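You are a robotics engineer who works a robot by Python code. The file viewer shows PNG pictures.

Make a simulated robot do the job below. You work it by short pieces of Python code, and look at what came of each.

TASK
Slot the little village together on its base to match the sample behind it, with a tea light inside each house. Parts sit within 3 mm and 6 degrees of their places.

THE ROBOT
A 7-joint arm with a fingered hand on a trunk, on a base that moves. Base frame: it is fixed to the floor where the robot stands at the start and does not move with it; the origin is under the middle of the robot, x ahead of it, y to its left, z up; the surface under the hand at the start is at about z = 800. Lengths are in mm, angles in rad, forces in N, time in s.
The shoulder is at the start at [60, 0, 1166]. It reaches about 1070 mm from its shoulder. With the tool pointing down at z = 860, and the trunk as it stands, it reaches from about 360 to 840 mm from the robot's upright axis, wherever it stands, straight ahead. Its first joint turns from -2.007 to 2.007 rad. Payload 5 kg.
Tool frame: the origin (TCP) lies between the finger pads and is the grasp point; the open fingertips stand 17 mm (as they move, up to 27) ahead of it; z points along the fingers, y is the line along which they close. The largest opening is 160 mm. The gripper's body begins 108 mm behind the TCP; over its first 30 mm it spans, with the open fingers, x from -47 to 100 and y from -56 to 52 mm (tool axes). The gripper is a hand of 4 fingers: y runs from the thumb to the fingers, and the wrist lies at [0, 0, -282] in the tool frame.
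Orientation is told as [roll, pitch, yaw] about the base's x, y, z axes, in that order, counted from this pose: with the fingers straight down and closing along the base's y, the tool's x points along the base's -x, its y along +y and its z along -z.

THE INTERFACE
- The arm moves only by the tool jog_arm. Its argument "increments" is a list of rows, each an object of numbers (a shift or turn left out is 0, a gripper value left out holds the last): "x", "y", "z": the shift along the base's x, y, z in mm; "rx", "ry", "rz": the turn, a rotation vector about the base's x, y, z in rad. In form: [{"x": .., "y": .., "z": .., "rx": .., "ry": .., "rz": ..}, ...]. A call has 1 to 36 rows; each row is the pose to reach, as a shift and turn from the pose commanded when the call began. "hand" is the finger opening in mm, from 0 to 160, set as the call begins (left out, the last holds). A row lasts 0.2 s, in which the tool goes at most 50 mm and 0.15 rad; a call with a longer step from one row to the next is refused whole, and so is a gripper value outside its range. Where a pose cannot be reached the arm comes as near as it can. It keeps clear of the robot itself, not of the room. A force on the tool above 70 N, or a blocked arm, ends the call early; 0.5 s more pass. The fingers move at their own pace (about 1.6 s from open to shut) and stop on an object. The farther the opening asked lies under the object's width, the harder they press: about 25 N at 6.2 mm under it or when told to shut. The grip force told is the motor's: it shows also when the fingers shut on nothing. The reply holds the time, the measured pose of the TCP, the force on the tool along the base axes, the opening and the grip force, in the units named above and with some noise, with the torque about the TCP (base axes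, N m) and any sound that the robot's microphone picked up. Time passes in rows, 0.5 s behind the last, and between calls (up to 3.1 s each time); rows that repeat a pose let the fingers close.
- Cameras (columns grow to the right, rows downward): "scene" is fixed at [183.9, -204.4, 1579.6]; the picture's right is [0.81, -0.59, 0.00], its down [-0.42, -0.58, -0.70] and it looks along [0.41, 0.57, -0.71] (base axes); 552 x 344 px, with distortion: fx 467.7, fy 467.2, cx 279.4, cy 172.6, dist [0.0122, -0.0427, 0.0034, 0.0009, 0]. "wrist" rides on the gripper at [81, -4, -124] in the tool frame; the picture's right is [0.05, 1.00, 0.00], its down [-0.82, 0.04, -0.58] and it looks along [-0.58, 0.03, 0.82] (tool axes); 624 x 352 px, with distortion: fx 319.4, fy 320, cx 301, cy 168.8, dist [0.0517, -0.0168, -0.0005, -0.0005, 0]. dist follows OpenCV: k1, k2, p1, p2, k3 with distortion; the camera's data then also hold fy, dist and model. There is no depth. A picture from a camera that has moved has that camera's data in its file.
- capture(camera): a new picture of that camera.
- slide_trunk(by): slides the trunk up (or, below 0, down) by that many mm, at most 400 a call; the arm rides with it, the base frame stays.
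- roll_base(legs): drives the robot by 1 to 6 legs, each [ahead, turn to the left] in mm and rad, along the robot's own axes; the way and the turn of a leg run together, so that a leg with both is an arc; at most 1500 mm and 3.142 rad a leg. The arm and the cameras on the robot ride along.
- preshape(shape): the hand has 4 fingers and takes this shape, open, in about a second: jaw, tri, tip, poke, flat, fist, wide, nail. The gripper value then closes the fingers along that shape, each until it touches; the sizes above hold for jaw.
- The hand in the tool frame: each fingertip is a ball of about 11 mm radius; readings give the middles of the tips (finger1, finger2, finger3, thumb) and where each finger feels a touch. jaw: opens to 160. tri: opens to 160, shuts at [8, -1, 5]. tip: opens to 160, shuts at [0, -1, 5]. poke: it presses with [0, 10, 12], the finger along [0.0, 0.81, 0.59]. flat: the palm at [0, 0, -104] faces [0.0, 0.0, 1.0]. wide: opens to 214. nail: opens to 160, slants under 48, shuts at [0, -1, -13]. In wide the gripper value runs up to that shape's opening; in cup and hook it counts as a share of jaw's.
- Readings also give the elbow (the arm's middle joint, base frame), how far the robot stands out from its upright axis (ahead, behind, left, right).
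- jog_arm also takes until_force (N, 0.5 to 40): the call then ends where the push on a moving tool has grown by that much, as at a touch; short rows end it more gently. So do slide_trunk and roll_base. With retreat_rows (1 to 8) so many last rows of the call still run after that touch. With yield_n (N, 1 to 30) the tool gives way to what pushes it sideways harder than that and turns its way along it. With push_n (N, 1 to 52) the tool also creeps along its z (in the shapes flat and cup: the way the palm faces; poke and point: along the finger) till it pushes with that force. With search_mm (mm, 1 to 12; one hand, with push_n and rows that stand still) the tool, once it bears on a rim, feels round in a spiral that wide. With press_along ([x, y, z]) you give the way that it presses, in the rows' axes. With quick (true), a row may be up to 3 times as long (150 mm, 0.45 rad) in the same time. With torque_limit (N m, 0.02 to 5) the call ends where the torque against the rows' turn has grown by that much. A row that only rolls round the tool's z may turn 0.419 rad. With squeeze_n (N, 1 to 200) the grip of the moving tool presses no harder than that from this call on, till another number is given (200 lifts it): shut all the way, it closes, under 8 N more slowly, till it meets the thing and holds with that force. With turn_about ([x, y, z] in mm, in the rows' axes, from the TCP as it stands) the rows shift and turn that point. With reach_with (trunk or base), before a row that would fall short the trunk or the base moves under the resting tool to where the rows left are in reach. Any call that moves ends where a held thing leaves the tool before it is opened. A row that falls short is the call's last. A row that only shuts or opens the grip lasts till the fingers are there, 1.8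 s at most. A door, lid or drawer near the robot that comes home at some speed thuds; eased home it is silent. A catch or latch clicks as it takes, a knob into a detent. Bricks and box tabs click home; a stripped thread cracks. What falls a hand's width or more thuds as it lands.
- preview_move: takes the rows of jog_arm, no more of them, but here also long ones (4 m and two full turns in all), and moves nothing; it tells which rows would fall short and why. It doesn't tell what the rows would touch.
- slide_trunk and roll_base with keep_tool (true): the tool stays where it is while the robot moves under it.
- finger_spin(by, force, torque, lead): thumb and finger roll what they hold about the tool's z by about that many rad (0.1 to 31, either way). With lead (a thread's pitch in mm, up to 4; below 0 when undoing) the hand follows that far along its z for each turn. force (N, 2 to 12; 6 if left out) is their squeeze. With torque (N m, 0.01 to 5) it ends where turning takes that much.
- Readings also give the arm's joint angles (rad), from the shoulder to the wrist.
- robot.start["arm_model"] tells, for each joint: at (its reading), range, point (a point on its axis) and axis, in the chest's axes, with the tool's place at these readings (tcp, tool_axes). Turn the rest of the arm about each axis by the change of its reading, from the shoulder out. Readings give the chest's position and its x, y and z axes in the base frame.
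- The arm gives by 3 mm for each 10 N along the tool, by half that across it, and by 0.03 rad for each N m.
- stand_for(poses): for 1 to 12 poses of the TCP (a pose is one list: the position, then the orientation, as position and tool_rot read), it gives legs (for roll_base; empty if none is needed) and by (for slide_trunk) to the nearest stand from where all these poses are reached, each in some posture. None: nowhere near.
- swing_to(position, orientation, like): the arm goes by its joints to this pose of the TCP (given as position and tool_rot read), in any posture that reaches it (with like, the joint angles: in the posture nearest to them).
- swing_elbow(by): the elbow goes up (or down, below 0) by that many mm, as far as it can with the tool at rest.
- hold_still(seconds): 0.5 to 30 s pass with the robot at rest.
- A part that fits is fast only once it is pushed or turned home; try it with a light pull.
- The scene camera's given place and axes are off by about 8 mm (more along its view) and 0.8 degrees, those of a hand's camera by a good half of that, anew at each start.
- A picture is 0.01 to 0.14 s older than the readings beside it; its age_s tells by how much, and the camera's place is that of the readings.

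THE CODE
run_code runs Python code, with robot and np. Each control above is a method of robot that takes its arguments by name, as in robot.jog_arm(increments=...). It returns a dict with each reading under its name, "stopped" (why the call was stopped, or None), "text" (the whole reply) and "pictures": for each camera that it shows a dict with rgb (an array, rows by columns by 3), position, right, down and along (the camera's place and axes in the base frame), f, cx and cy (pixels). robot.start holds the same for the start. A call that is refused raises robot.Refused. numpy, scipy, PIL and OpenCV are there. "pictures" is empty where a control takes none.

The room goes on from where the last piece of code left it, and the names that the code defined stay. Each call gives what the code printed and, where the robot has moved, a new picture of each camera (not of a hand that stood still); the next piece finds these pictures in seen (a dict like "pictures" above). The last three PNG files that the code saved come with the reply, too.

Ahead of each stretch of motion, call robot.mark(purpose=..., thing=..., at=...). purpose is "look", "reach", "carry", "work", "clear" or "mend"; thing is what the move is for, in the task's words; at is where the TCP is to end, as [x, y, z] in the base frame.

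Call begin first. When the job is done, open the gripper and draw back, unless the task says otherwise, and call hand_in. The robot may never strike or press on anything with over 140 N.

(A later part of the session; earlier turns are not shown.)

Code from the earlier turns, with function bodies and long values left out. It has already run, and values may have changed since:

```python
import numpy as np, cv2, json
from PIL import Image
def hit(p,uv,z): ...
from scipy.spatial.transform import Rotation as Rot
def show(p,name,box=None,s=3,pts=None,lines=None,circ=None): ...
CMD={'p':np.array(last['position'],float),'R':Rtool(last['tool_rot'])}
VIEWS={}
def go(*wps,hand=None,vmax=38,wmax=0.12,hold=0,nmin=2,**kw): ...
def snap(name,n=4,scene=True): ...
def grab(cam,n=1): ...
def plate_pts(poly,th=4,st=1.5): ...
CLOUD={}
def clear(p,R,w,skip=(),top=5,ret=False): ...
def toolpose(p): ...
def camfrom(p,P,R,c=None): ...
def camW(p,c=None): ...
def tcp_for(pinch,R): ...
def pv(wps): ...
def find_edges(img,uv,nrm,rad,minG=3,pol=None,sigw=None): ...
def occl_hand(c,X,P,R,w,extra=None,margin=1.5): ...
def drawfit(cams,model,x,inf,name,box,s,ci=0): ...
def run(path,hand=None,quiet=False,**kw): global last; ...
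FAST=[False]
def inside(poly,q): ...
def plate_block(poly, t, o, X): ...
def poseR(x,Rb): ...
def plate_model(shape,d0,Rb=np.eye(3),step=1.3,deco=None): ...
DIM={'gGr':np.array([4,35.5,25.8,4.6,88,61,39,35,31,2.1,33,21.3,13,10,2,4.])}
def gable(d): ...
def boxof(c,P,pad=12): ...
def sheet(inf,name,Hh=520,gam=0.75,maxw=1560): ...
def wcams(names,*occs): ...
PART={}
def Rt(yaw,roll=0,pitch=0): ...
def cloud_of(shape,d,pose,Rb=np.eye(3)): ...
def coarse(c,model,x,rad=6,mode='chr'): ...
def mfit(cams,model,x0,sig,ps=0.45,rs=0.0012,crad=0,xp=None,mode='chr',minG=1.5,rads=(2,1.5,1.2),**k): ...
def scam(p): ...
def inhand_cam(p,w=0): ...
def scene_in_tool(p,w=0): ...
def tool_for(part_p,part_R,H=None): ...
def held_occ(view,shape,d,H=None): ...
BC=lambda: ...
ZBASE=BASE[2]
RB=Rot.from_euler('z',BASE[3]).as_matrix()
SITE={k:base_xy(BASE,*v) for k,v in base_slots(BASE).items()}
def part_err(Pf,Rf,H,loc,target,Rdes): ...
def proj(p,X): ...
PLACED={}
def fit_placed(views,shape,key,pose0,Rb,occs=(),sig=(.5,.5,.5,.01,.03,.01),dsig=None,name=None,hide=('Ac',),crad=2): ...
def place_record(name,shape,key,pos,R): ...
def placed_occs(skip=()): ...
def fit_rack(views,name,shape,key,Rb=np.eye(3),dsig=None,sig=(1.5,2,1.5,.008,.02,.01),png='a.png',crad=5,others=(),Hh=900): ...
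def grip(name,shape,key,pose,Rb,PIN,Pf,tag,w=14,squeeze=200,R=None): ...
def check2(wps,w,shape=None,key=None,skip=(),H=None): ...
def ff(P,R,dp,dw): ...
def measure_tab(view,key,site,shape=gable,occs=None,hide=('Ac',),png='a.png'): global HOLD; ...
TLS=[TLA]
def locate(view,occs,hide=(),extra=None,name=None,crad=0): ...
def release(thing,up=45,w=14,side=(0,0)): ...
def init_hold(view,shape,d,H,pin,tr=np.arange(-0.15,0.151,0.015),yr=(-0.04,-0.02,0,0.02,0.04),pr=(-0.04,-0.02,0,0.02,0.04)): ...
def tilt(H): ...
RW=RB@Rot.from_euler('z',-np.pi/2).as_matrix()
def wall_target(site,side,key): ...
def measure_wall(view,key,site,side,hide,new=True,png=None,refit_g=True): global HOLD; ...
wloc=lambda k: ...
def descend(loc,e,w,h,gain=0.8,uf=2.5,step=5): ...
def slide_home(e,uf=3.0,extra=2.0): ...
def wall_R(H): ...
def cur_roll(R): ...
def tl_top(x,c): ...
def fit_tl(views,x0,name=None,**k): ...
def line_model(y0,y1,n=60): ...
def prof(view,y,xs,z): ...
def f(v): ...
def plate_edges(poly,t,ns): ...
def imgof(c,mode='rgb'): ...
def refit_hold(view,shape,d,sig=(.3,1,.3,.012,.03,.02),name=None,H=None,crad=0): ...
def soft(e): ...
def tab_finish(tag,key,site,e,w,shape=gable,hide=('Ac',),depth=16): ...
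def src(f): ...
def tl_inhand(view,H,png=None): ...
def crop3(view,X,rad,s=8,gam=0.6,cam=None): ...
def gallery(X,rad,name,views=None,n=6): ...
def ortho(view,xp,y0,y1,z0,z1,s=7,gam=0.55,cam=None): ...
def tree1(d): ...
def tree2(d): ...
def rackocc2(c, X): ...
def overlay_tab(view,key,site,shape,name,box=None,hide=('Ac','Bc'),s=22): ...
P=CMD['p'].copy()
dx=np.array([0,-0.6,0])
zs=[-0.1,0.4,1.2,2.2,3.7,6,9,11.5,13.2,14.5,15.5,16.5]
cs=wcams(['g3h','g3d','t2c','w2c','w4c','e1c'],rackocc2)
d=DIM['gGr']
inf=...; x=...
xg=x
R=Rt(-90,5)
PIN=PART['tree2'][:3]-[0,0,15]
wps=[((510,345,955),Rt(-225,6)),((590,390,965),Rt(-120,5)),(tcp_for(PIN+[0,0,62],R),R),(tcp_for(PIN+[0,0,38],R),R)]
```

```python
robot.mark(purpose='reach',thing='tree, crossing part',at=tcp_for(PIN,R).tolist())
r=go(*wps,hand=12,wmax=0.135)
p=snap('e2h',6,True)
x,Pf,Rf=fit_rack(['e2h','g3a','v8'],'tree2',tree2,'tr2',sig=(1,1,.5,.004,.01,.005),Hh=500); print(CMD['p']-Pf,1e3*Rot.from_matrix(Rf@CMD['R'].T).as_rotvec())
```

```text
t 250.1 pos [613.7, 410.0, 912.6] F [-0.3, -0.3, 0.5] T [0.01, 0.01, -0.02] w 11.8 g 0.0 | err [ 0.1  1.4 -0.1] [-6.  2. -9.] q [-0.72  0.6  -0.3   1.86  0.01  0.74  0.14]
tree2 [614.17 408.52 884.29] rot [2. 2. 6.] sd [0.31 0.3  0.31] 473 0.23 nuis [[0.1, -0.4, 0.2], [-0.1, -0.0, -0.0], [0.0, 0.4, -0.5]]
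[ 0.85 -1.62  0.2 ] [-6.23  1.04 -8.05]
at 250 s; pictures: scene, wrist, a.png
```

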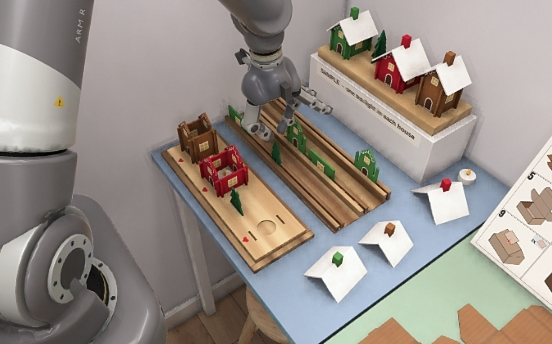

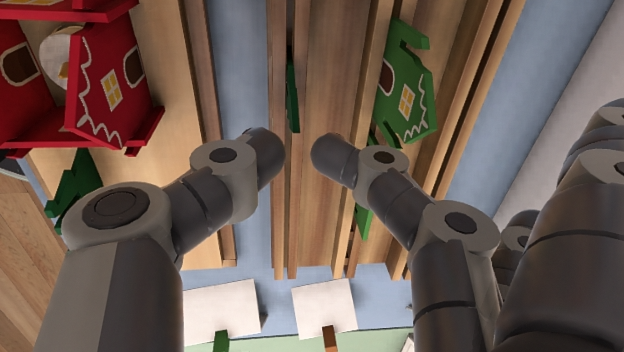

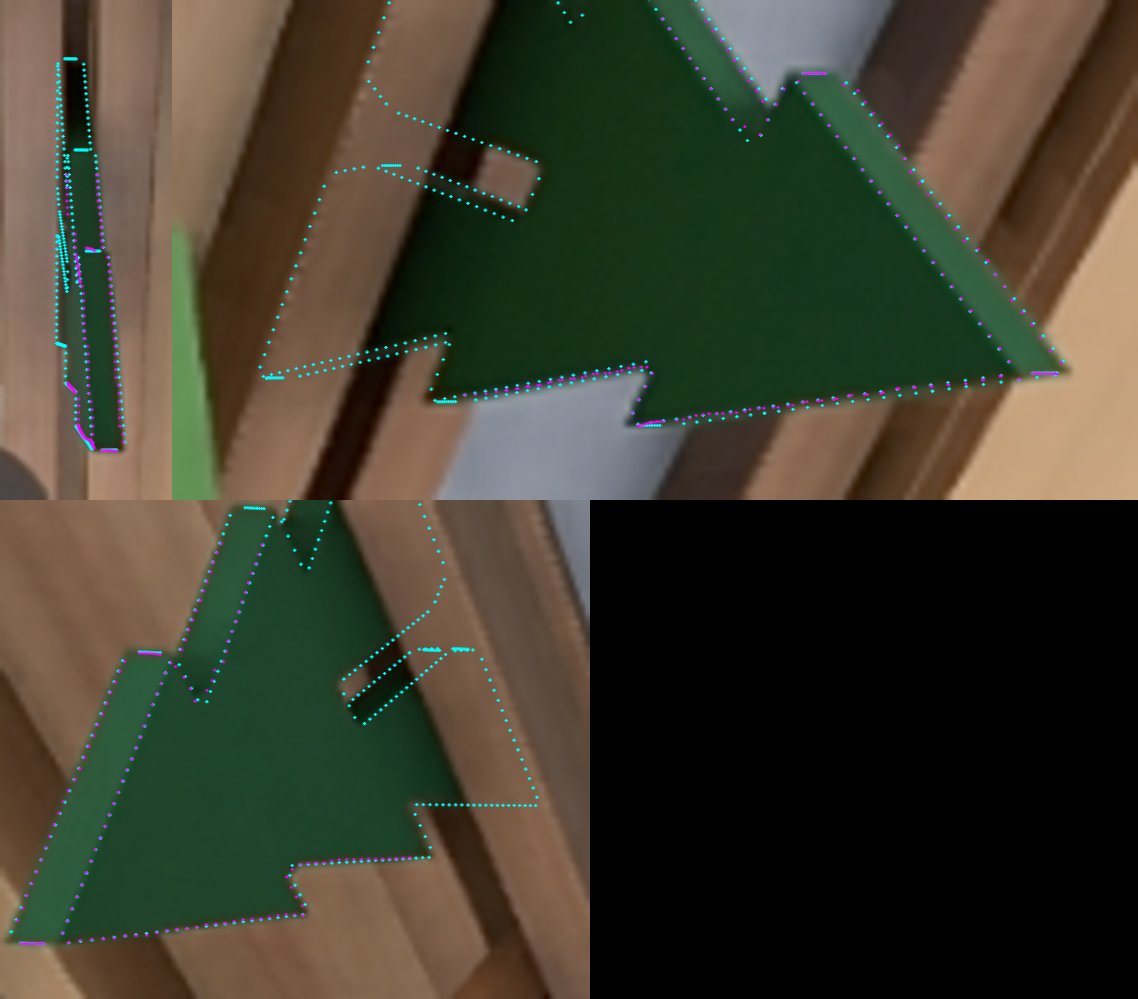

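```python
PIN=x[:3]+[0,0,-15]
HOLD=grip('tree2',tree2,'tr2',x[:6],np.eye(3),PIN,Pf,'e2',w=12,squeeze=20)
robot.mark(purpose='carry',thing='tree, crossing part',at=[467,342,897])
P=CMD['p'].copy()
wps=[(P+[0,0,30],None),(P+[-2,-6,58],None),(P+[-28,-48,82],Rt(-112,5))]
check2(wps,0,tree2,'tr2',skip=('rail1',))
r=go(*wps,vmax=22); print(r['fingertips'])
p=snap('e2c',6,True); d=DIM['tr2']
H=init_hold('e2c',tree2,d,HOLD,np.array([0,0,-15.]),tr=np.arange(-0.06,0.061,0.01),yr=(-.02,0,.02),pr=(-.04,-.02,0,.02,.04))
HOLD=refit_hold('e2c',tree2,d,sig=(.4,1,.4,.02,.03,.03),name='a.png',H=H); print(HOLD['p'],tilt(HOLD))
cs=[inhand_cam(p),scene_in_tool(p)]
x,sd,inf=mfit(cs,plate_model(tree2,d,HOLD['R']),np.r_[HOLD['p'],0,0,0,d],np.r_[.3,.3,.3,.01,.01,.01,0,.5,.7,np.zeros(10)],crad=2,mode='log')
print(np.round(x,3),np.round(sd,3)); sheet(inf,'b.png',700)
```

```text
pinch point in tool [ 0.66 -1.    4.38] 128 0.18
t 252.7 pos [614.4, 407.4, 874.6] F [0.4, -0.4, 0.2] T [0.03, -0.01, -0.02] w 1.0 g 20.2 | err [-0.2  0.5  0. ] [-6.  2. -9.] q [-0.69  0.67 -0.27  1.86  0.06  0.65  0.14]
   > mean force: [0.35, -0.05, 0.39]
   > touch: [-, [0.1, 0.9, 4.7], -, [-0.2, -3.3, 4.0]]
[[29.9, 108.6, -2.0], [0.6, 8.7, 5.9], [-29.8, 108.1, -2.2], [-0.3, -12.1, 2.5]]
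clear: [('part:rail1', (-10.9, [615, 407, 884])), ('part:rackfloor', (3.8, [615, 407, 878])), ('part:table', (8.3, [615, 407, 878])), ('gGrM', (13.5, 'idleS', [615, 407, 878])), ('wGrM', (27.9, 'idleS', [615, 407, 878]))]
t 255.0 pos [586.6, 361.0, 957.2] F [-0.1, 0.9, -0.8] T [0.03, 0.0, -0.03] w 1.0 g 20.0 | err [0.  2.1 0.6] [-1.  3. -3.] q [-0.82  0.47 -0.47  1.99  0.02  0.8   0.42]
   > touch: [-, [0.2, 1.1, 5.4], -, [-0.2, -3.6, 4.3]]
[[30.5, 94.4, 5.5], [0.6, 8.7, 5.9], [-30.1, 93.8, 6.0], [-0.3, -12.1, 2.5]]
init 0.559 [0.5 1. ] [ 0.02 -0.02 -0.02]
hold: dp [-0.51  0.05 -0.56] drot [17.9  0.3  9.5] 199 0.13
[ -0.03   0.82 -11.37] [ 5.84 -0.31  0.73]
[ -0.     0.73 -11.3   -0.    -0.     0.     4.    23.85  79.37  18.48  12.16  54.06  13.06   7.78  30.1   28.64   4.76   2.     6.  ] [0.18 0.06 0.24 0.   0.   0.   0.   0.23 0.5  0.   0.   0.   0.   0.   0.   0.   0.   0.   0.  ]
at 255 s; pictures: scene, wrist, a.png, b.png
```

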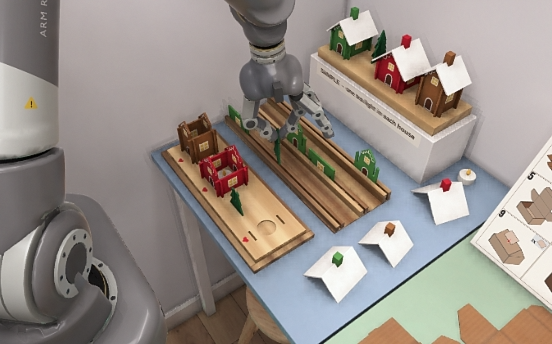

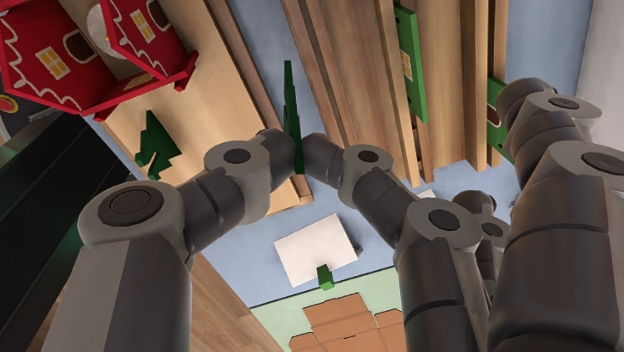

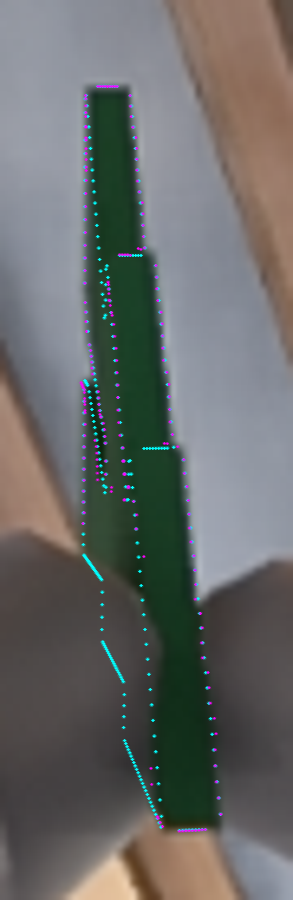

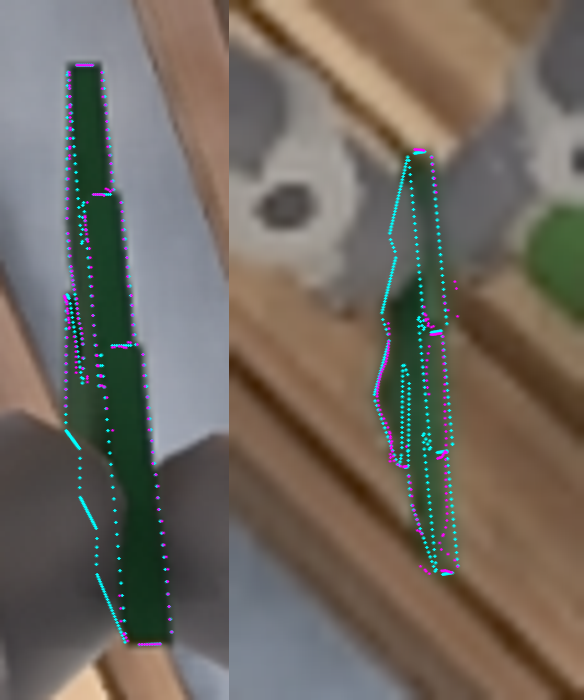

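```python
def measure_cross(view,png=None):
    global HOLD
    snap(view,6,False); HOLD=refit_hold(view,tree2,DIM['tr2'],sig=(.3,.7,.3,.012,.02,.02))
    ho=held_occ(view,tree2,DIM['tr2'])
    Pf,Rf,inf=locate(view,TLS+placed_occs()+[ho],('Ac','Bc')); print('base fit',inf['n'],round(inf['mad'],2),np.round(inf['x'][-6:-3],2))
    s,gk,p0,R0_=PLACED['T1']; c=camfrom(VIEWS[view],Pf,Rf); oo=placed_occs(('T1',))+[ho]
    c['occ']=lambda c,X:occl_hand(c,X,Pf,Rf,2)|(X[:,2]<ZBASE-0.3)|np.any([f(c,X) for f in oo],0); c['ps']=0.08; c['rs']=2e-4
    d=DIM[gk]; foot=SITE['T1']-[0,0,0.3]; md=plate_model(s,d,RB)
    def m2(x,c): return md(np.r_[foot+x[:3]+poseR(x,RB)@[0,0,d[4]],x[3:6],d],c)
    x,sd,inf=mfit([c],m2,np.zeros(6),[.2,.4,.4,.004,.02,.015],rads=(2.5,1.5,1.2),mode='log')
    Rg=poseR(x,RB); mid=foot+x[:3]+Rg@[0,0,35]; print('tree1 mid',np.round(mid,2),'rot',np.round(1e3*x[3:6]),inf['n'],round(inf['mad'],2))
    if png: sheet(inf,png,700)
    return part_err(Pf,Rf,HOLD,[0,0,-DIM['tr2'][2]],np.array([mid[0],mid[1],ZBASE-0.4]),wall_R(HOLD))
DIM['tr2'][2]=79.7
P,R=tool_for(SITE['T1']+[0,0,79.7+62],wall_R(HOLD)); print(P,cur_roll(R))
P,R=ff(P,R,(0.5,-0.8,0.5),(2,3,-5))
wps=[((520,335,965),Rt(-152,5.5)),(P+[4,0,8],R),(P,R)]
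m=check2(wps,0,tree2,'tr2'); pv(wps)
if m>3:
    r=go(*wps,vmax=24)
    e,w=measure_cross('e2d','a.png'); print(tilt(HOLD))
```

```text
[467.32 342.2  952.5 ] 5.84492965600608
clear: [('part:T1', (6.7, [468, 341, 953])), ('T1', (54.0, 'tipT', [468, 341, 953])), ('part:rail1', (62.4, [584, 358, 957])), ('part:base', (62.8, [468, 341, 953])), ('part:frame', (72.6, [468, 341, 953]))]
every row is in reach
fingertips at the last pose, as now bent (base frame): [[496.0, 246.0, 958.0], [467.0, 332.0, 948.0], [436.0, 248.0, 958.0], [467.0, 353.0, 949.0]]
t 258.0 pos [467.0, 342.8, 952.5] F [-0.1, 0.0, 0.2] T [0.04, 0.02, 0.01] w 1.0 g 19.9 | err [-0.8  1.4 -0.5] [ 0.  4. -3.] q [-1.26  0.38 -0.82  2.25  0.08  0.82  1.61]
   > touch: [-, [0.8, 0.7, 5.1], -, [-0.3, -3.2, 4.1]]
hold: dp [-0.18  0.08 -0.2 ] drot [ 5.1  2.4 -0.2] 169 0.15
base fit 195 0.11 [-1.26 -0.23 -0.32]
tree1 mid [467.3  342.87 857.21] rot [ 0.  1. -5.] 288 0.17
error of the mating point [ 0.72  0.03 63.15] rot mrad [ 0.4 -6.2  0.6] | cmd-tool [ 0.13 -1.16 -0.04]
[ 5.99 -0.6   0.72]
at 258 s; pictures: scene, wrist, a.png
```

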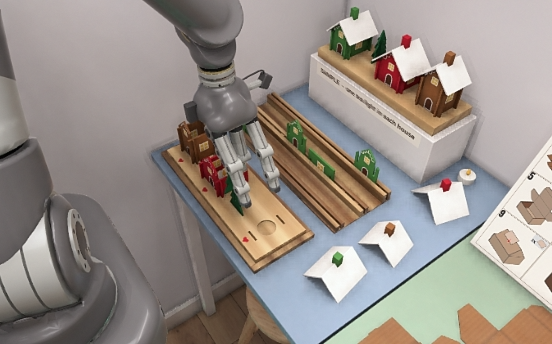

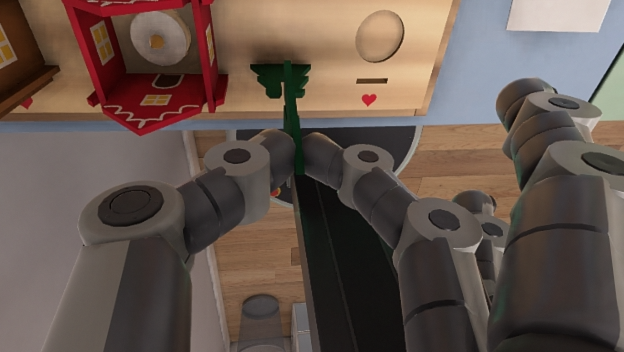

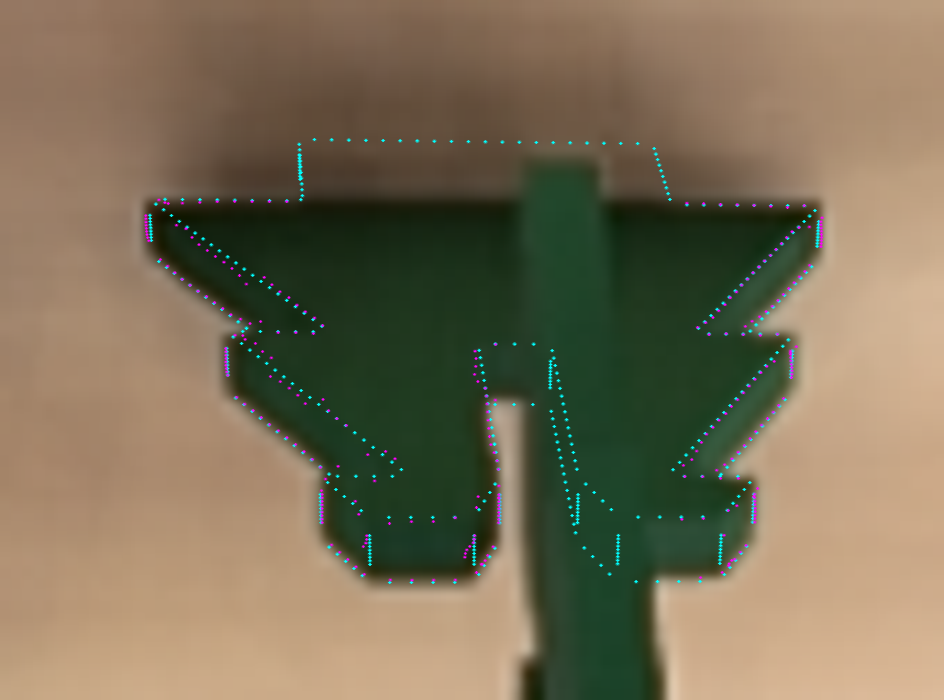

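```python
loc2=[0,0,-DIM['tr2'][2]]
r=descend(loc2,e,w*[0,0.5,0],33,gain=0.7,uf=2.5)
e,w=measure_cross('e2e'); print(tilt(HOLD))
if not r['stopped'] and abs(e[0])<1.2 and abs(e[1])<1.0:
    P=CMD['p'].copy(); R=CMD['R']; s_=soft(e); hs=[31,28.5,26,23.5,21,18,14.5,11,8.5,7.2]
    print(clear(P+[0,0,7.2-e[2]],R,8,top=2))
    r=run([(P+[-s_[0],-s_[1],h-e[2]],R) for h in hs],until_force=3.0); print(r['touch'])
    e,w=measure_cross('e2f'); show(VIEWS['e2f'],'a.png',(220,40,380,200),6)
```

```text
t 259.7 pos [467.8, 341.4, 923.2] F [0.5, 0.1, 0.4] T [0.0, 0.05, 0.02] w 1.0 g 20.0 | err [0.3 0.  0.3] [-2.  3. -4.] q [-1.2   0.45 -0.76  2.26  0.18  0.74  1.58]
   > touch: [-, [-0.6, 1.5, 5.2], -, [0.0, -3.0, 4.2]]
hold: dp [-0.02  0.04  0.01] drot [0.5 0.5 1.5] 174 0.16
base fit 181 0.11 [-0.55 -0.7  -0.47]
tree1 mid [467.42 342.32 857.45] rot [ 3.  5. -4.] 280 0.18
error of the mating point [ 0.47  1.11 33.32] rot mrad [ 0.8 -4.6  3.2] | cmd-tool [-0.15 -1.72 -0.37]
[ 6.01 -0.63  0.8 ]
at 260 s; pictures: scene, wrist
```

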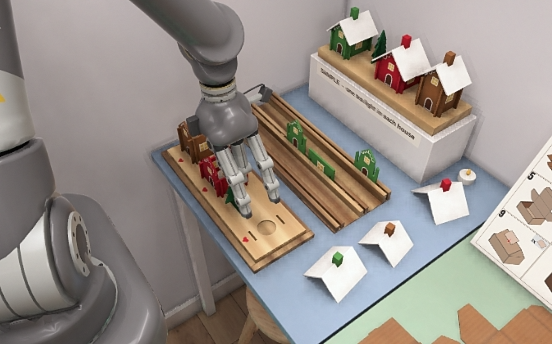

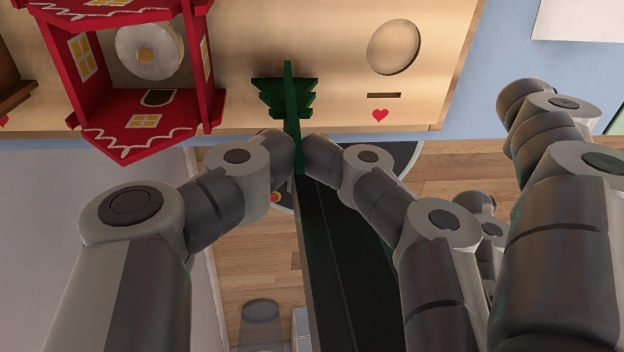

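```python
P=CMD['p'].copy(); R=CMD['R']; s_=[0.2,0.65]; hs=[31.5,29,26.5,24,21,18,14.5,11,8.5,7.2]
print(clear(P+[0,0,7.2-e[2]],R,8,top=2))
r=run([(P+[-s_[0],-s_[1],h-e[2]],R) for h in hs],until_force=3.0); print(r['touch'])
e,w=measure_cross('e2f'); show(VIEWS['e2f'],'a.png',(220,40,380,200),6)
```

```text
[(1.1, 'T1', 'tipT'), (24.0, 'B1', 'tipT')]
t 262.0 pos [466.8, 341.9, 895.8] F [-0.1, -0.2, 0.6] T [-0.01, -0.01, 0.0] w 1.0 g 20.3 | err [-0.5  1.2 -0.9] [-2.  3. -3.] q [-1.15  0.51 -0.7   2.26  0.26  0.67  1.55]
   > touch: [-, [0.0, 0.8, 5.0], -, [-0.4, -3.1, 4.1]]
[None, [0.0, 0.8, 5.0], None, [-0.4, -3.1, 4.1]]
hold: dp [-0.02  0.16  0.04] drot [-0.  -1.6 14. ] 201 0.21
base fit 168 0.11 [-1.23 -0.61 -0.65]
tree1 mid [467.01 342.11 856.99] rot [-2. -5.  3.] 179 0.12
error of the mating point [ 0.44 -0.14  6.05] rot mrad [-2.4 -5.2 16.9] | cmd-tool [ 0.11 -1.31  0.76]
at 262 s; pictures: scene, wrist, a.png
```

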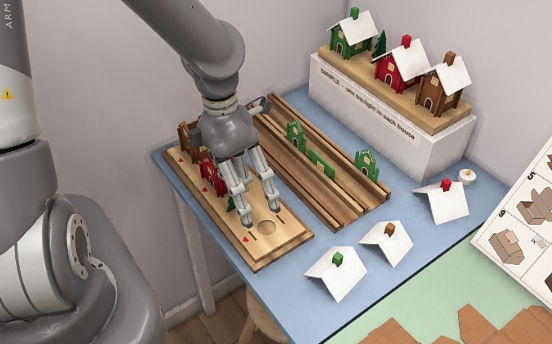

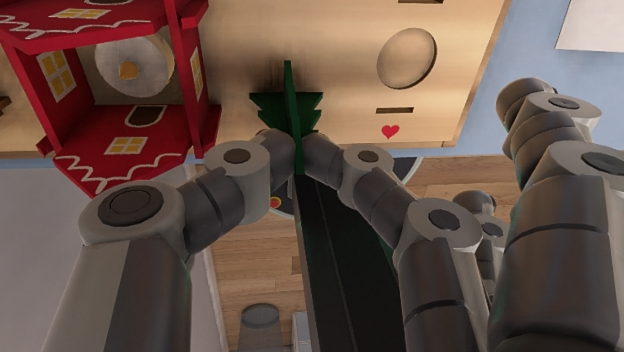

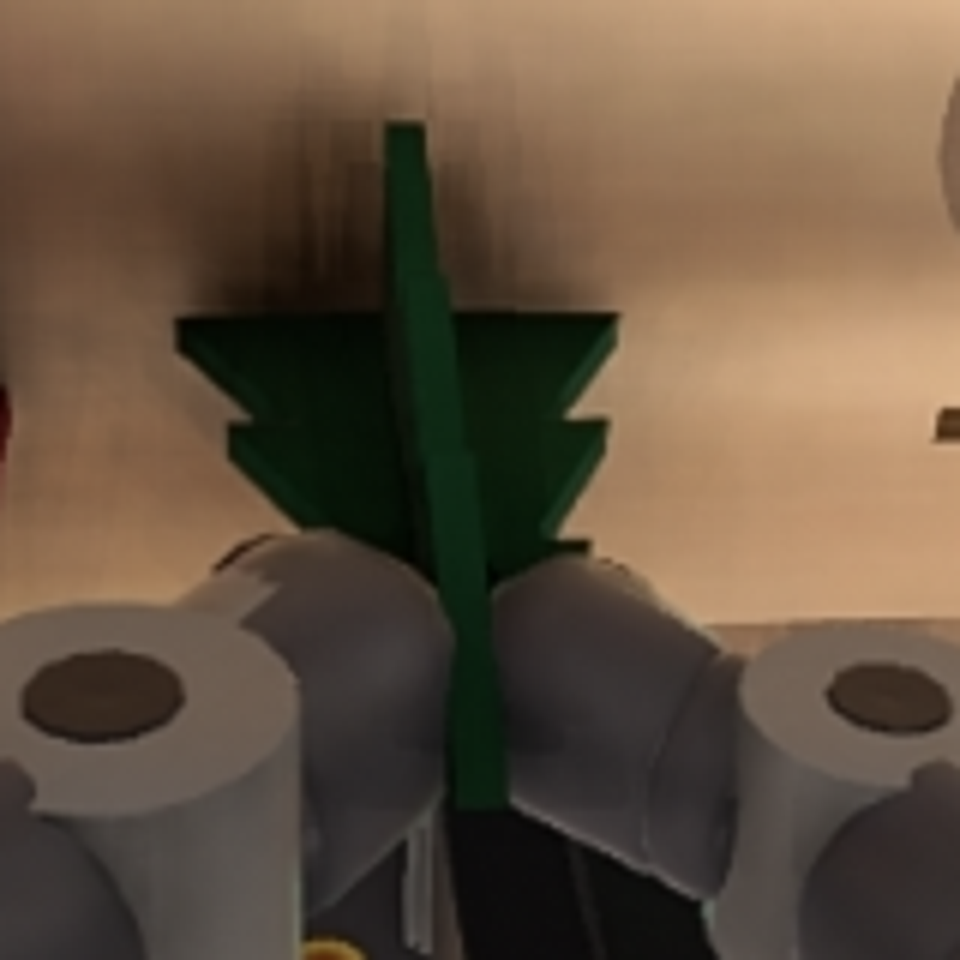

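```python
r=release('tree, crossing part',45,10)
p=snap('e2g',6,True)
x,sd=fit_placed(['e2g'],tree2,'tr2',SITE['T1']+[0,0,79.5],RW,TLS+placed_occs(),sig=(.4,.4,3,.01,.01,.05),name='a.png',hide=('Ac','Bc'))
place_record('T2',tree2,'tr2',SITE['T1']+[0,0,79.5],RW)
show(p,'b.png',(220,20,380,180),6)
```

```text
t 264.4 pos [466.6, 340.9, 941.8] F [-0.6, -0.2, 0.9] T [-0.02, -0.01, -0.01] w 10.3 g 0.0 | err [-0.7  0.2  0.1] [-1. -0. -2.] q [-1.26  0.42 -0.82  2.25  0.13  0.79  1.58]
placed d [0.31 0.01 1.22] rot [ -8.4 -12.7  17.3] sd [0.34 0.15 0.71] [2.9 1.5 3.8] 292 0.27
at 264 s; pictures: scene, wrist, a.png, b.png
```

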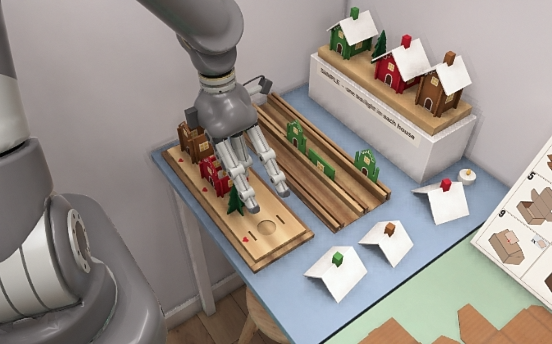

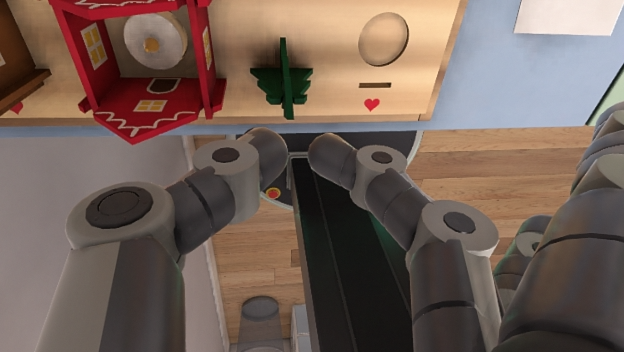

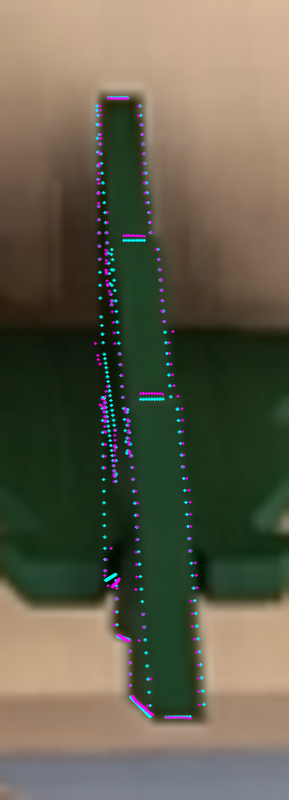

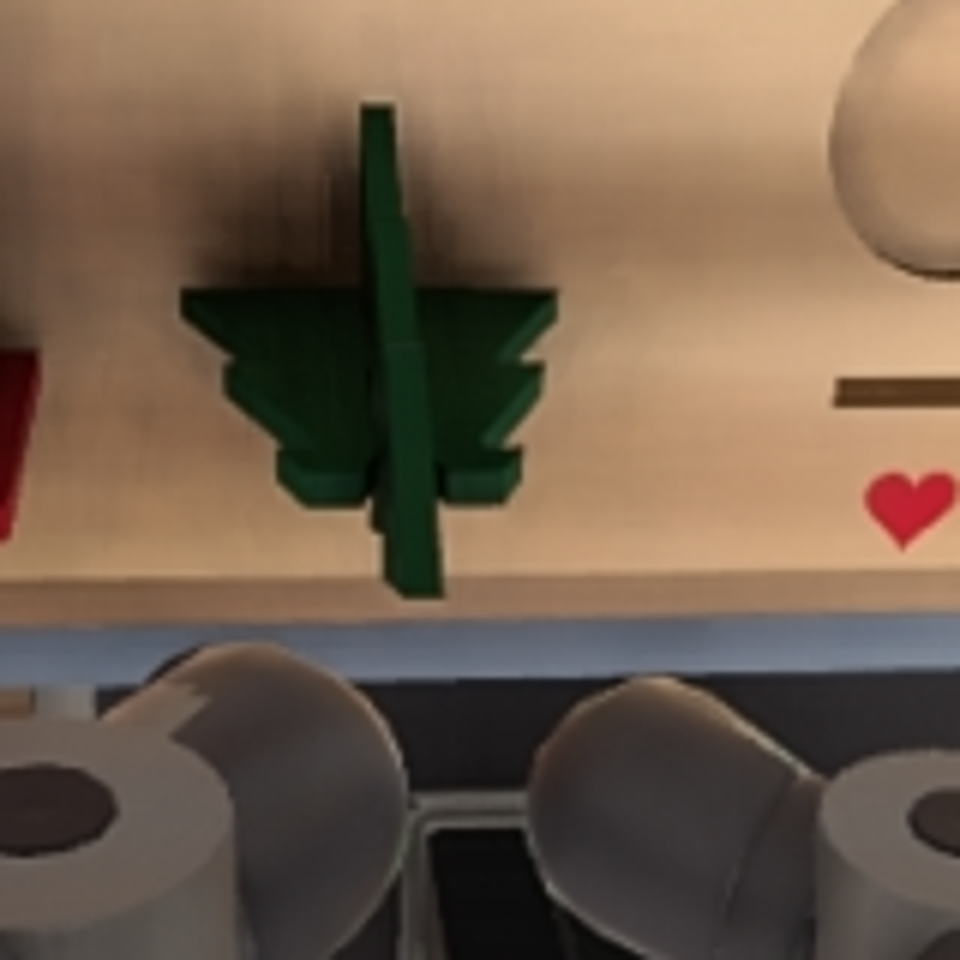

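```python
sel=[v for v in VIEWS if v not in ('scene','w0','w1')]
def gallery2(X,rad,name,n=5,size=310,minfrac=0.75):
    ims=[]
    for v in sel:
        if not VIEWS[v].get('rd'): continue
        c=camW(VIEWS[v]); uv=proj(c,[X])[0]; dist=(np.array(X)-c['position'])@c['along']
        if dist<20 or not(10<uv[0]<614 and 0<uv[1]<352): continue
        P,R=toolpose(VIEWS[v])
        if occl_hand(c,np.array([X],float),P,R,VIEWS[v]['rd']['width']).any(): continue
        im=crop3(v,X,rad,gam=1.0)
        if im is not None: ims.append(cv2.resize(im,(size,size)))
    print(len(ims)); ims=ims[:15]
    while len(ims)%n: ims.append(np.zeros_like(ims[0]))
    Image.fromarray(np.vstack([np.hstack(ims[i:i+n]) for i in range(0,len(ims),n)])).save(name)
gallery2([666,109,830],75,'a.png'); gallery2([836,118,835],85,'b.png')
sc=grab('scene',8); show(sc,'c.png',(295,155,485,310),8)
```

```text
3
2
at 264 s; pictures: a.png, b.png, c.png
```

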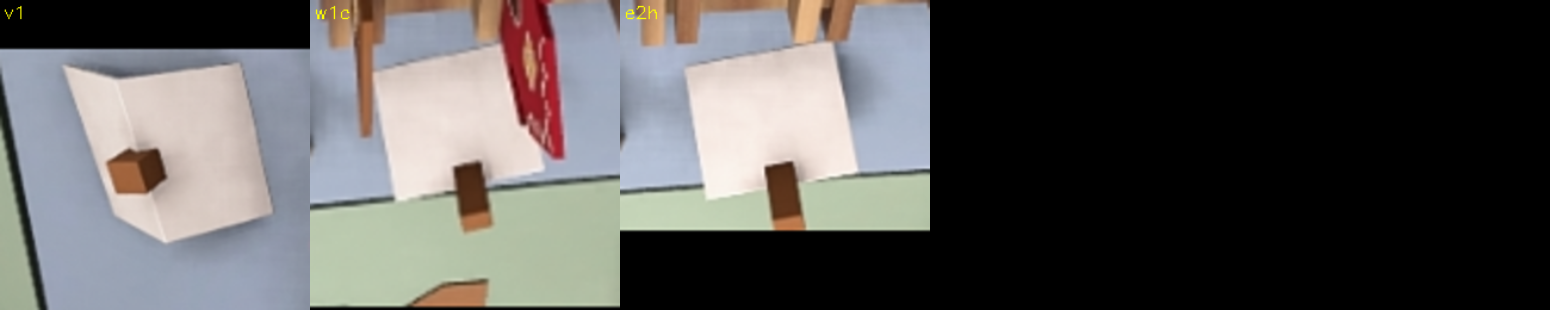

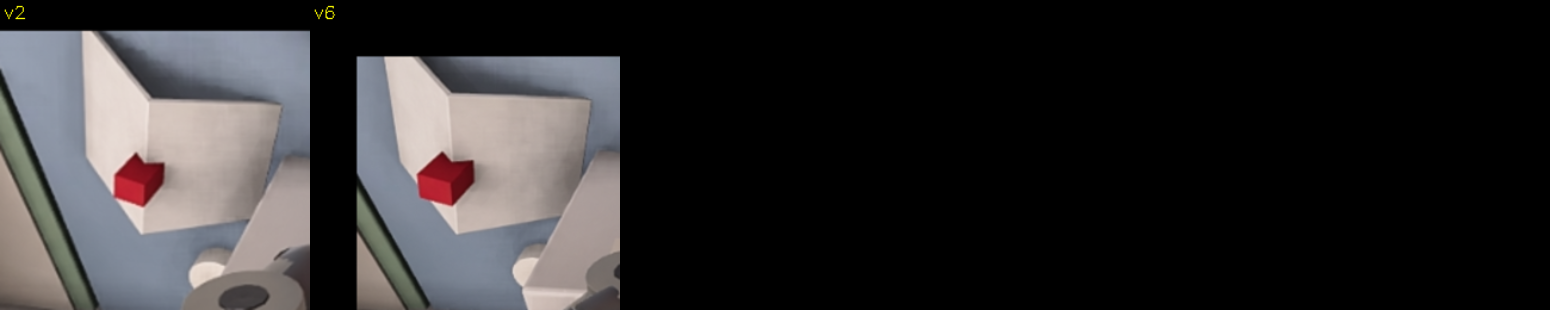

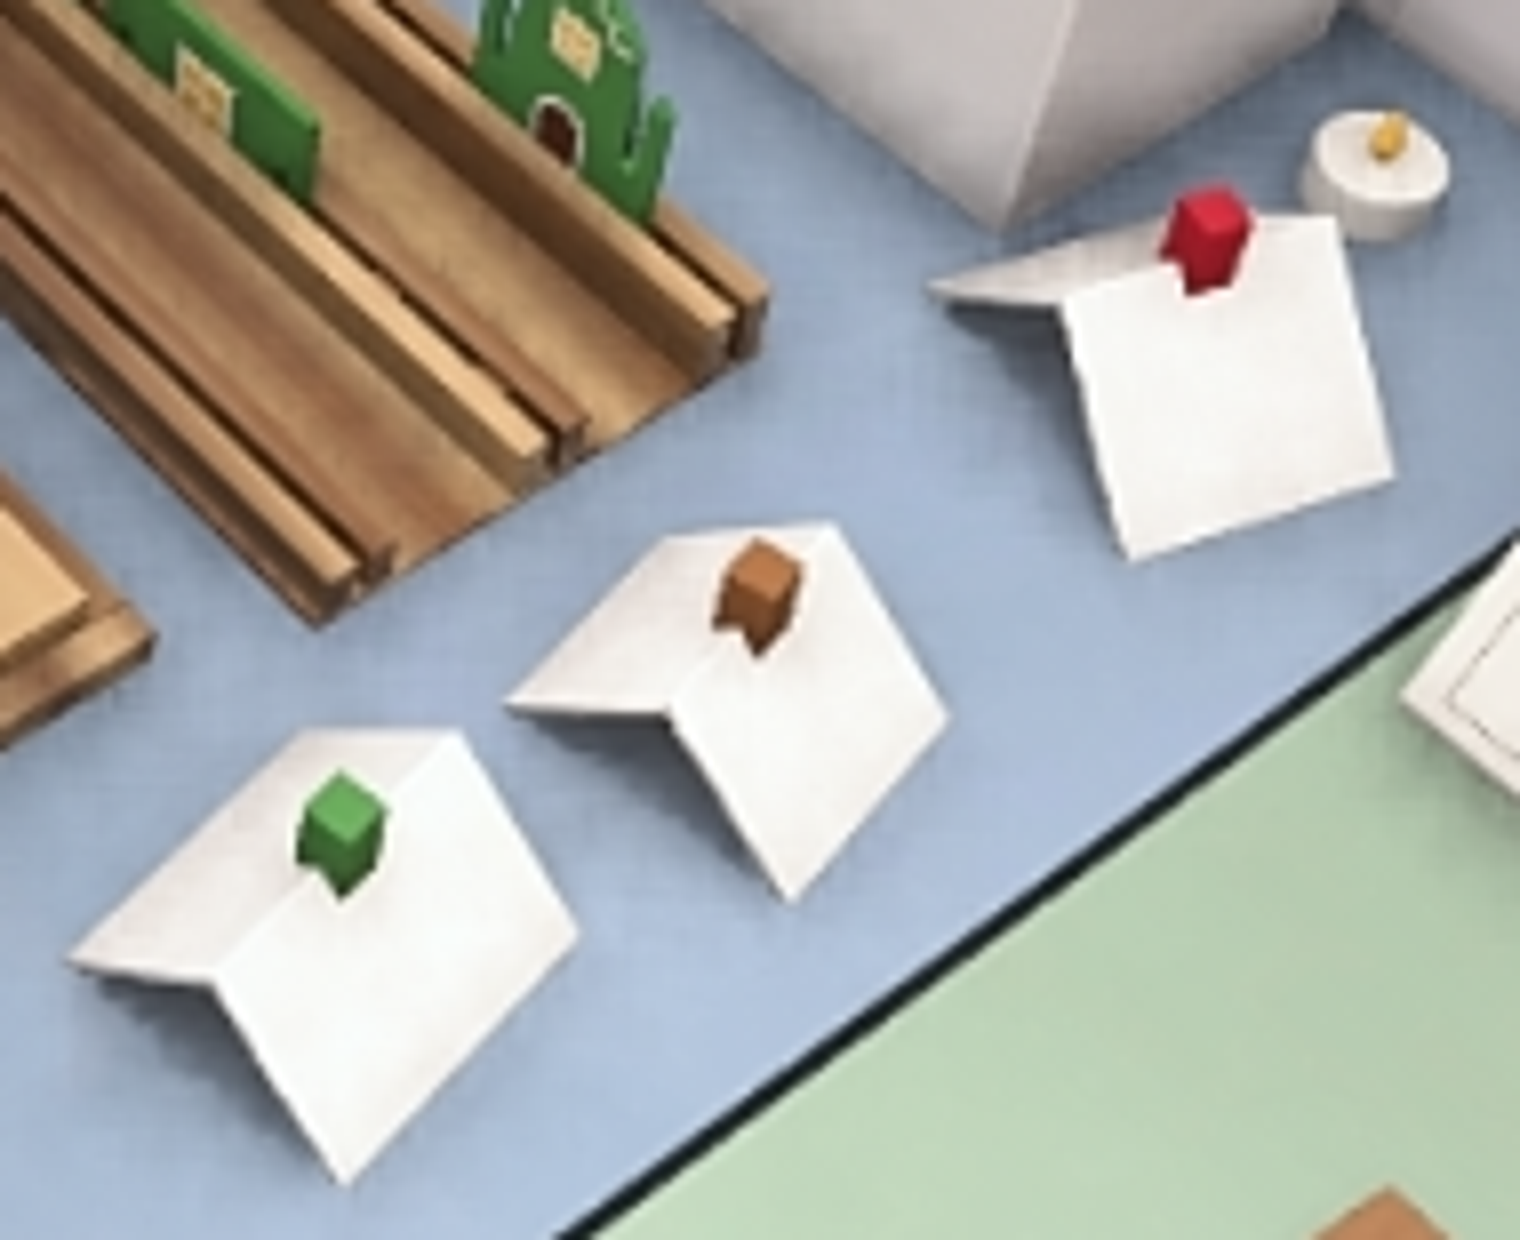

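```python
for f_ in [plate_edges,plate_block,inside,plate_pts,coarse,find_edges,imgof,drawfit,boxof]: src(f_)
print(CLOUD['roofR'].min(0),CLOUD['roofR'].max(0),CLOUD['placard'].min(0),CLOUD['placard'].max(0))
```

```text
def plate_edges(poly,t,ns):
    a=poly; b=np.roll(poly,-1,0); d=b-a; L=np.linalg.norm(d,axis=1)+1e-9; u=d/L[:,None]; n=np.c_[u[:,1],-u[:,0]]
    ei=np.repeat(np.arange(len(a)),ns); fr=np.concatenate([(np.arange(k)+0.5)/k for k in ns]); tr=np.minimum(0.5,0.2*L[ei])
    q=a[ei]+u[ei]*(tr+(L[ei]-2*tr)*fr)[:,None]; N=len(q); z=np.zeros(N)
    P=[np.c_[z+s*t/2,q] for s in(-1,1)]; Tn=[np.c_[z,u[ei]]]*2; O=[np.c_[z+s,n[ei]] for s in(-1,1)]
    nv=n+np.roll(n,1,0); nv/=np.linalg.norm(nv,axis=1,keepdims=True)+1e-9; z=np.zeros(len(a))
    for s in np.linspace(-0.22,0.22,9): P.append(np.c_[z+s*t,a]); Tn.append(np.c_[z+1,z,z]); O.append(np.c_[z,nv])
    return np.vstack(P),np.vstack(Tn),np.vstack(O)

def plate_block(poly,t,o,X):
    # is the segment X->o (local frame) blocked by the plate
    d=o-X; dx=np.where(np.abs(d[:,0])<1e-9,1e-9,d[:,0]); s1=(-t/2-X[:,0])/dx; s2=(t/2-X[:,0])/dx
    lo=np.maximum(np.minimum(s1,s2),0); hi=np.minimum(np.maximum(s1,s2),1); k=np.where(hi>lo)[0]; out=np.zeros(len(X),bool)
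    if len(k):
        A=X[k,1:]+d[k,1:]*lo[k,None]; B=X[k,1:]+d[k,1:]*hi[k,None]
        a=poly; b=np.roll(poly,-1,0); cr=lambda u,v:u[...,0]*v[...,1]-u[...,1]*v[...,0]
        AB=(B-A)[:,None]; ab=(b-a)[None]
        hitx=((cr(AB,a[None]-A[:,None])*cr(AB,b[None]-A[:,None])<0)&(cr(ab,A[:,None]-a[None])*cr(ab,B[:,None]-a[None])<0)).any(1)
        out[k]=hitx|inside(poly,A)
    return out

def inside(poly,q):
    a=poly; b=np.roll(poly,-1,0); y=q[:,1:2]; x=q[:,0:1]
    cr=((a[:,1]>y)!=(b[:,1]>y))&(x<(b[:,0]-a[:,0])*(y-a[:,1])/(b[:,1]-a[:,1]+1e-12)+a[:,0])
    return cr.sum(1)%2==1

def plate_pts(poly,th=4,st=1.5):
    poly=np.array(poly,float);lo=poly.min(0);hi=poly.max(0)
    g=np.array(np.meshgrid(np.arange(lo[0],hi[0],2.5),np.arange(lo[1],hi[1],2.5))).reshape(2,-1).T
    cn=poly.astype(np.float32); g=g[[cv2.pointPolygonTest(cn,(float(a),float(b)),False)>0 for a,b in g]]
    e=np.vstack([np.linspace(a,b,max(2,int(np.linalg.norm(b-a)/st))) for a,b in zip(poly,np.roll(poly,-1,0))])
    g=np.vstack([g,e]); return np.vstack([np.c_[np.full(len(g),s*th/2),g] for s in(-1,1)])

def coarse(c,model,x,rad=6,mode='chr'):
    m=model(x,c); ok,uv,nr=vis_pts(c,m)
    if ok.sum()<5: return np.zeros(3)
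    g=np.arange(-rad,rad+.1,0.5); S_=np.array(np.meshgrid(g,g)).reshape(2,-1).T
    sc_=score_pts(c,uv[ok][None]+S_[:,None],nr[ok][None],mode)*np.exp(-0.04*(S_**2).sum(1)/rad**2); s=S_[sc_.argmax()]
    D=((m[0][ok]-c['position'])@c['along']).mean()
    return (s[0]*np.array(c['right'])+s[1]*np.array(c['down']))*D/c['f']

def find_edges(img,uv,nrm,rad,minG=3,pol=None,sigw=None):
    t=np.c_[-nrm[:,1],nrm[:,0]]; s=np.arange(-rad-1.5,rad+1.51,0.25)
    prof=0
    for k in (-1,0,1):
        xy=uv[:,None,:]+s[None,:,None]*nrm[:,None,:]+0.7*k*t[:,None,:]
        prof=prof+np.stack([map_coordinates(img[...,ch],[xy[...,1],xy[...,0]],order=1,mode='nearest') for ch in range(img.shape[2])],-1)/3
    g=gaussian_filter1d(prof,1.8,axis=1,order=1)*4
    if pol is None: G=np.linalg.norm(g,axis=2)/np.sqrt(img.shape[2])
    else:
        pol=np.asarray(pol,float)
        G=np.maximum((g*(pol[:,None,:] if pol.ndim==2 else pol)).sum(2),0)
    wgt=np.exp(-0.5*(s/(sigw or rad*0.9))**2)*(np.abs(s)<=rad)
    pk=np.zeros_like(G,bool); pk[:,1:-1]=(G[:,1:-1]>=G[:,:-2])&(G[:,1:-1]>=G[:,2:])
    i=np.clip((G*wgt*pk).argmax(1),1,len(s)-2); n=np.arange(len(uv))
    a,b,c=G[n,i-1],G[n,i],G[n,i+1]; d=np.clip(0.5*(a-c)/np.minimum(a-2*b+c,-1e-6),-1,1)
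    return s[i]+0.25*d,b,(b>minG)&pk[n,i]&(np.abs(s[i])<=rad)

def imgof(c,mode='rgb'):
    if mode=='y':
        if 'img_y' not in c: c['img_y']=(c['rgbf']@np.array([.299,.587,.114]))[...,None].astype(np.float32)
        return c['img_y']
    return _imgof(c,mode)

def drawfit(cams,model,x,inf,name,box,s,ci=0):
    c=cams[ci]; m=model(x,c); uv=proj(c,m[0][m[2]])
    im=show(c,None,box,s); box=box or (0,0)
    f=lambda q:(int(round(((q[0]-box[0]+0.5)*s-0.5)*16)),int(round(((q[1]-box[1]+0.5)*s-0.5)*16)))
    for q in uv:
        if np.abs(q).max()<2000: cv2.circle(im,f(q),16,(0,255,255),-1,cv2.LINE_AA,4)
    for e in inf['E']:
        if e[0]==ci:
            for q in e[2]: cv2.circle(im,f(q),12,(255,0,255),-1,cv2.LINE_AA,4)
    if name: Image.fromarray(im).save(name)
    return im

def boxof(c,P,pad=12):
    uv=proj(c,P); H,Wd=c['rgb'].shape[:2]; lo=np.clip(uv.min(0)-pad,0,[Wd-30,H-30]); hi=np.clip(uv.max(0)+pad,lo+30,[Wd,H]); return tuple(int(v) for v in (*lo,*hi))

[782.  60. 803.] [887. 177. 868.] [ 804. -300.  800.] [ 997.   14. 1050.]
at 264 s; pictures: none, as the robot has not moved
```

```python
def roof_polys(d):
    L,b,t,c,cx,hc,ox,k=d; n=np.array([k,1])/np.hypot(k,1); top=t*np.hypot(k,1)
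    A=np.array([(0,0),(b,-b*k),(b+t*n[0],-b*k+t*n[1]),(0,top),(-b-t*n[0],-b*k+t*n[1]),(-b,-b*k)])
    C=np.array([(0,top),(c,top-c*k),(c,hc),(-c,hc),(-c,top-c*k)])
    return A,C
def ext_edges(poly,h,ns,nl):
    P,Tn,O=plate_edges(poly,2*h,ns); N=2*ns.sum(); P,Tn,O=[P[:N]],[Tn[:N]],[O[:N]]
    a=poly; dd=np.roll(poly,-1,0)-a; u=dd/np.linalg.norm(dd,axis=1,keepdims=True); n=np.c_[u[:,1],-u[:,0]]; nv=n+np.roll(n,1,0); nv/=np.linalg.norm(nv,axis=1,keepdims=True); z=np.zeros(len(a))
    for s in np.linspace(-1,1,nl)*(1-0.9/h): P.append(np.c_[z+s*h,a]); Tn.append(np.c_[z+1,z,z]); O.append(np.c_[z,nv])
    return np.vstack(P),np.vstack(Tn),np.vstack(O)
def roof_model(d0,Rb=np.eye(3),step=1.5,inner=False):
    A0,C0=roof_polys(d0); nsf=lambda p,st:np.maximum(1,(np.linalg.norm(np.roll(p,-1,0)-p,axis=1)/st).astype(int))
    nA,nC=nsf(A0,step),nsf(C0,step*0.6); nl=int(2*d0[0]/step); nc=int(2*d0[4]/step/0.6)
    def m(x,c):
        d=x[6:]; A,C=roof_polys(d); R=poseR(x,Rb); pos=x[:3]; off=np.array([d[6],0,0])
        P1,T1,O1=ext_edges(A,d[0],nA,nl); P2,T2,O2=ext_edges(C,d[4],nC,nc); P=np.vstack([P1,P2+off]); Tn=np.vstack([T1,T2]); O=np.vstack([O1,O2]); vis=None
        if not FAST[0]:
            o=R.T@(np.array(c['position'])-pos); X=P+0.06*O; X[len(P1):,2]+=0.15
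            vis=~(plate_block(A,2*d[0],o,X)|plate_block(C,2*d[4],o-off,X-off))
        return P@R.T+pos,Tn@R.T,vis
    return m
def roof_pts(d):
    A,C=roof_polys(d); out=[]
    for poly,h,ox in ((A,d[0],0),(C,d[4],d[6])):
        e=np.vstack([np.linspace(a,b,max(2,int(np.linalg.norm(b-a)/2.5))) for a,b in zip(poly,np.roll(poly,-1,0))])
        out+=[np.c_[np.full(len(e),x_+ox),e] for x_ in np.linspace(-h,h,int(2*h/2.5)+2)]
    g=np.array([[d[6]+s*d[4],y,z] for s in(-1,1) for y in np.linspace(-d[3],d[3],6) for z in np.arange(2,d[5],2.5)])
    return np.vstack(out+[g])
def roof_occ(d,pos,R):
    A,C=roof_polys(d+np.array([1,1,0.7,1,1,1,0,0])); off=np.array([d[6],0,0])
    def f(c,X):
        o=R.T@(np.array(c['position'])-pos); Y=(X-pos)@R; return plate_block(A,2*d[0]+2,o,Y)|plate_block(C,2*d[4]+2,o-off,Y-off)
    return f
S=scam(sc); S['ps']=1.0; S['rs']=0.001
def px(X,Y): return (295+(X+.5)/8-.5,155+(Y+.5)/8-.5)
ROOF={}
for n,ev,rg in [('Br',[(505,706),(793,902),(950,718)],[(668,710),(833,522)]),('Gr',[(68,963),(345,1187),(580,935)],[(215,985),(460,730)]),('Rd',[(928,290),(1130,562),(1395,475)],[(1062,300),(1335,215)])]:
    E=hit(S,[px(*q) for q in ev],802); cen=(E[0]+E[2])/2; dv=E[2]-E[1]; b=np.linalg.norm(E[0]-E[1])/2-2
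    print(n,np.round(cen,1),'yaw',np.degrees(np.arctan2(dv[1],dv[0])),'L',np.linalg.norm(dv)/2,'b',b)
    ROOF[n]=np.r_[cen[:2],800+b,0,0,np.arctan2(dv[1],dv[0]),np.linalg.norm(dv)/2,b,3,7,7,22,0,1]
RV={'Br':['v1','w1c','e2h'],'Rd':['v2','v6'],'Gr':['e2c','e2h','e2g','w4g']}
for n,png in zip(ROOF,('a.png','b.png','c.png')):
    x0=ROOF[n]; cs=[dict(S)]+wcams(RV[n])
    x,sd,inf=mfit(cs,roof_model(x0[6:]),x0,[2,2,2,.003,.003,.03,1.5,1.5,.5,1,1,3,1,.03],mode='rgb',minG=2,rads=(4,3,2,1.5,1.2),crad=4,ps=0.7)
    print(n,np.round(x,2),np.round(sd,2),round(inf['mad'],2),np.round(inf['x'][14:].reshape(-1,6)[:,:3],1).tolist()); sheet(inf,png,420,gam=1.3); ROOF[n]=x
```

```text
Br [667.1 107.4 802. ] yaw 12.186302111200725 L 35.58614484873096 b 39.81832157324478
Gr [542.2 114.1 802. ] yaw 11.058776846374498 L 44.58573886156008 b 39.52730471247182
Rd [836.6 117.8 802. ] yaw -15.034390680977385 L 40.53581619988001 b 47.40046851643305
Br [666.89 107.23 840.74  -0.    -0.     0.21  36.01  41.04   1.4    6.83   6.82  19.37   0.21   0.99] [0.51 0.68 0.74 0.   0.   0.   0.08 0.2  0.23 0.06 0.05 0.34 0.08 0.  ] 0.13 [[-0.4, 0.1, 0.3], [0.6, -0.0, -0.7], [-0.4, -0.1, 0.4], [-0.0, -0.0, 0.3]]
Gr [541.84 114.21 841.15   0.    -0.     0.19  45.21  41.12   1.29   6.94   6.79  18.85   0.16   1.01] [0.4  0.71 0.64 0.   0.   0.   0.11 0.17 0.2  0.08 0.07 0.32 0.11 0.01] 0.11 [[-0.0, 0.3, 0.4], [-0.2, -0.6, 0.2], [0.3, -0.3, 0.0], [-0.2, 0.5, 0.1], [0.1, 0.3, -0.3]]
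Rd [836.81 118.67 849.11  -0.    -0.    -0.28  41.64  48.99   1.08   6.7    6.79  19.38   0.77   0.99] [0.68 0.58 0.86 0.   0.   0.   0.14 0.16 0.1  0.03 0.05 0.2  0.11 0.  ] 0.18 [[-0.0, 0.1, -0.2], [-0.1, 0.4, 0.4], [0.1, -0.4, -0.1]]
at 264 s; pictures: a.png, b.png, c.png
```

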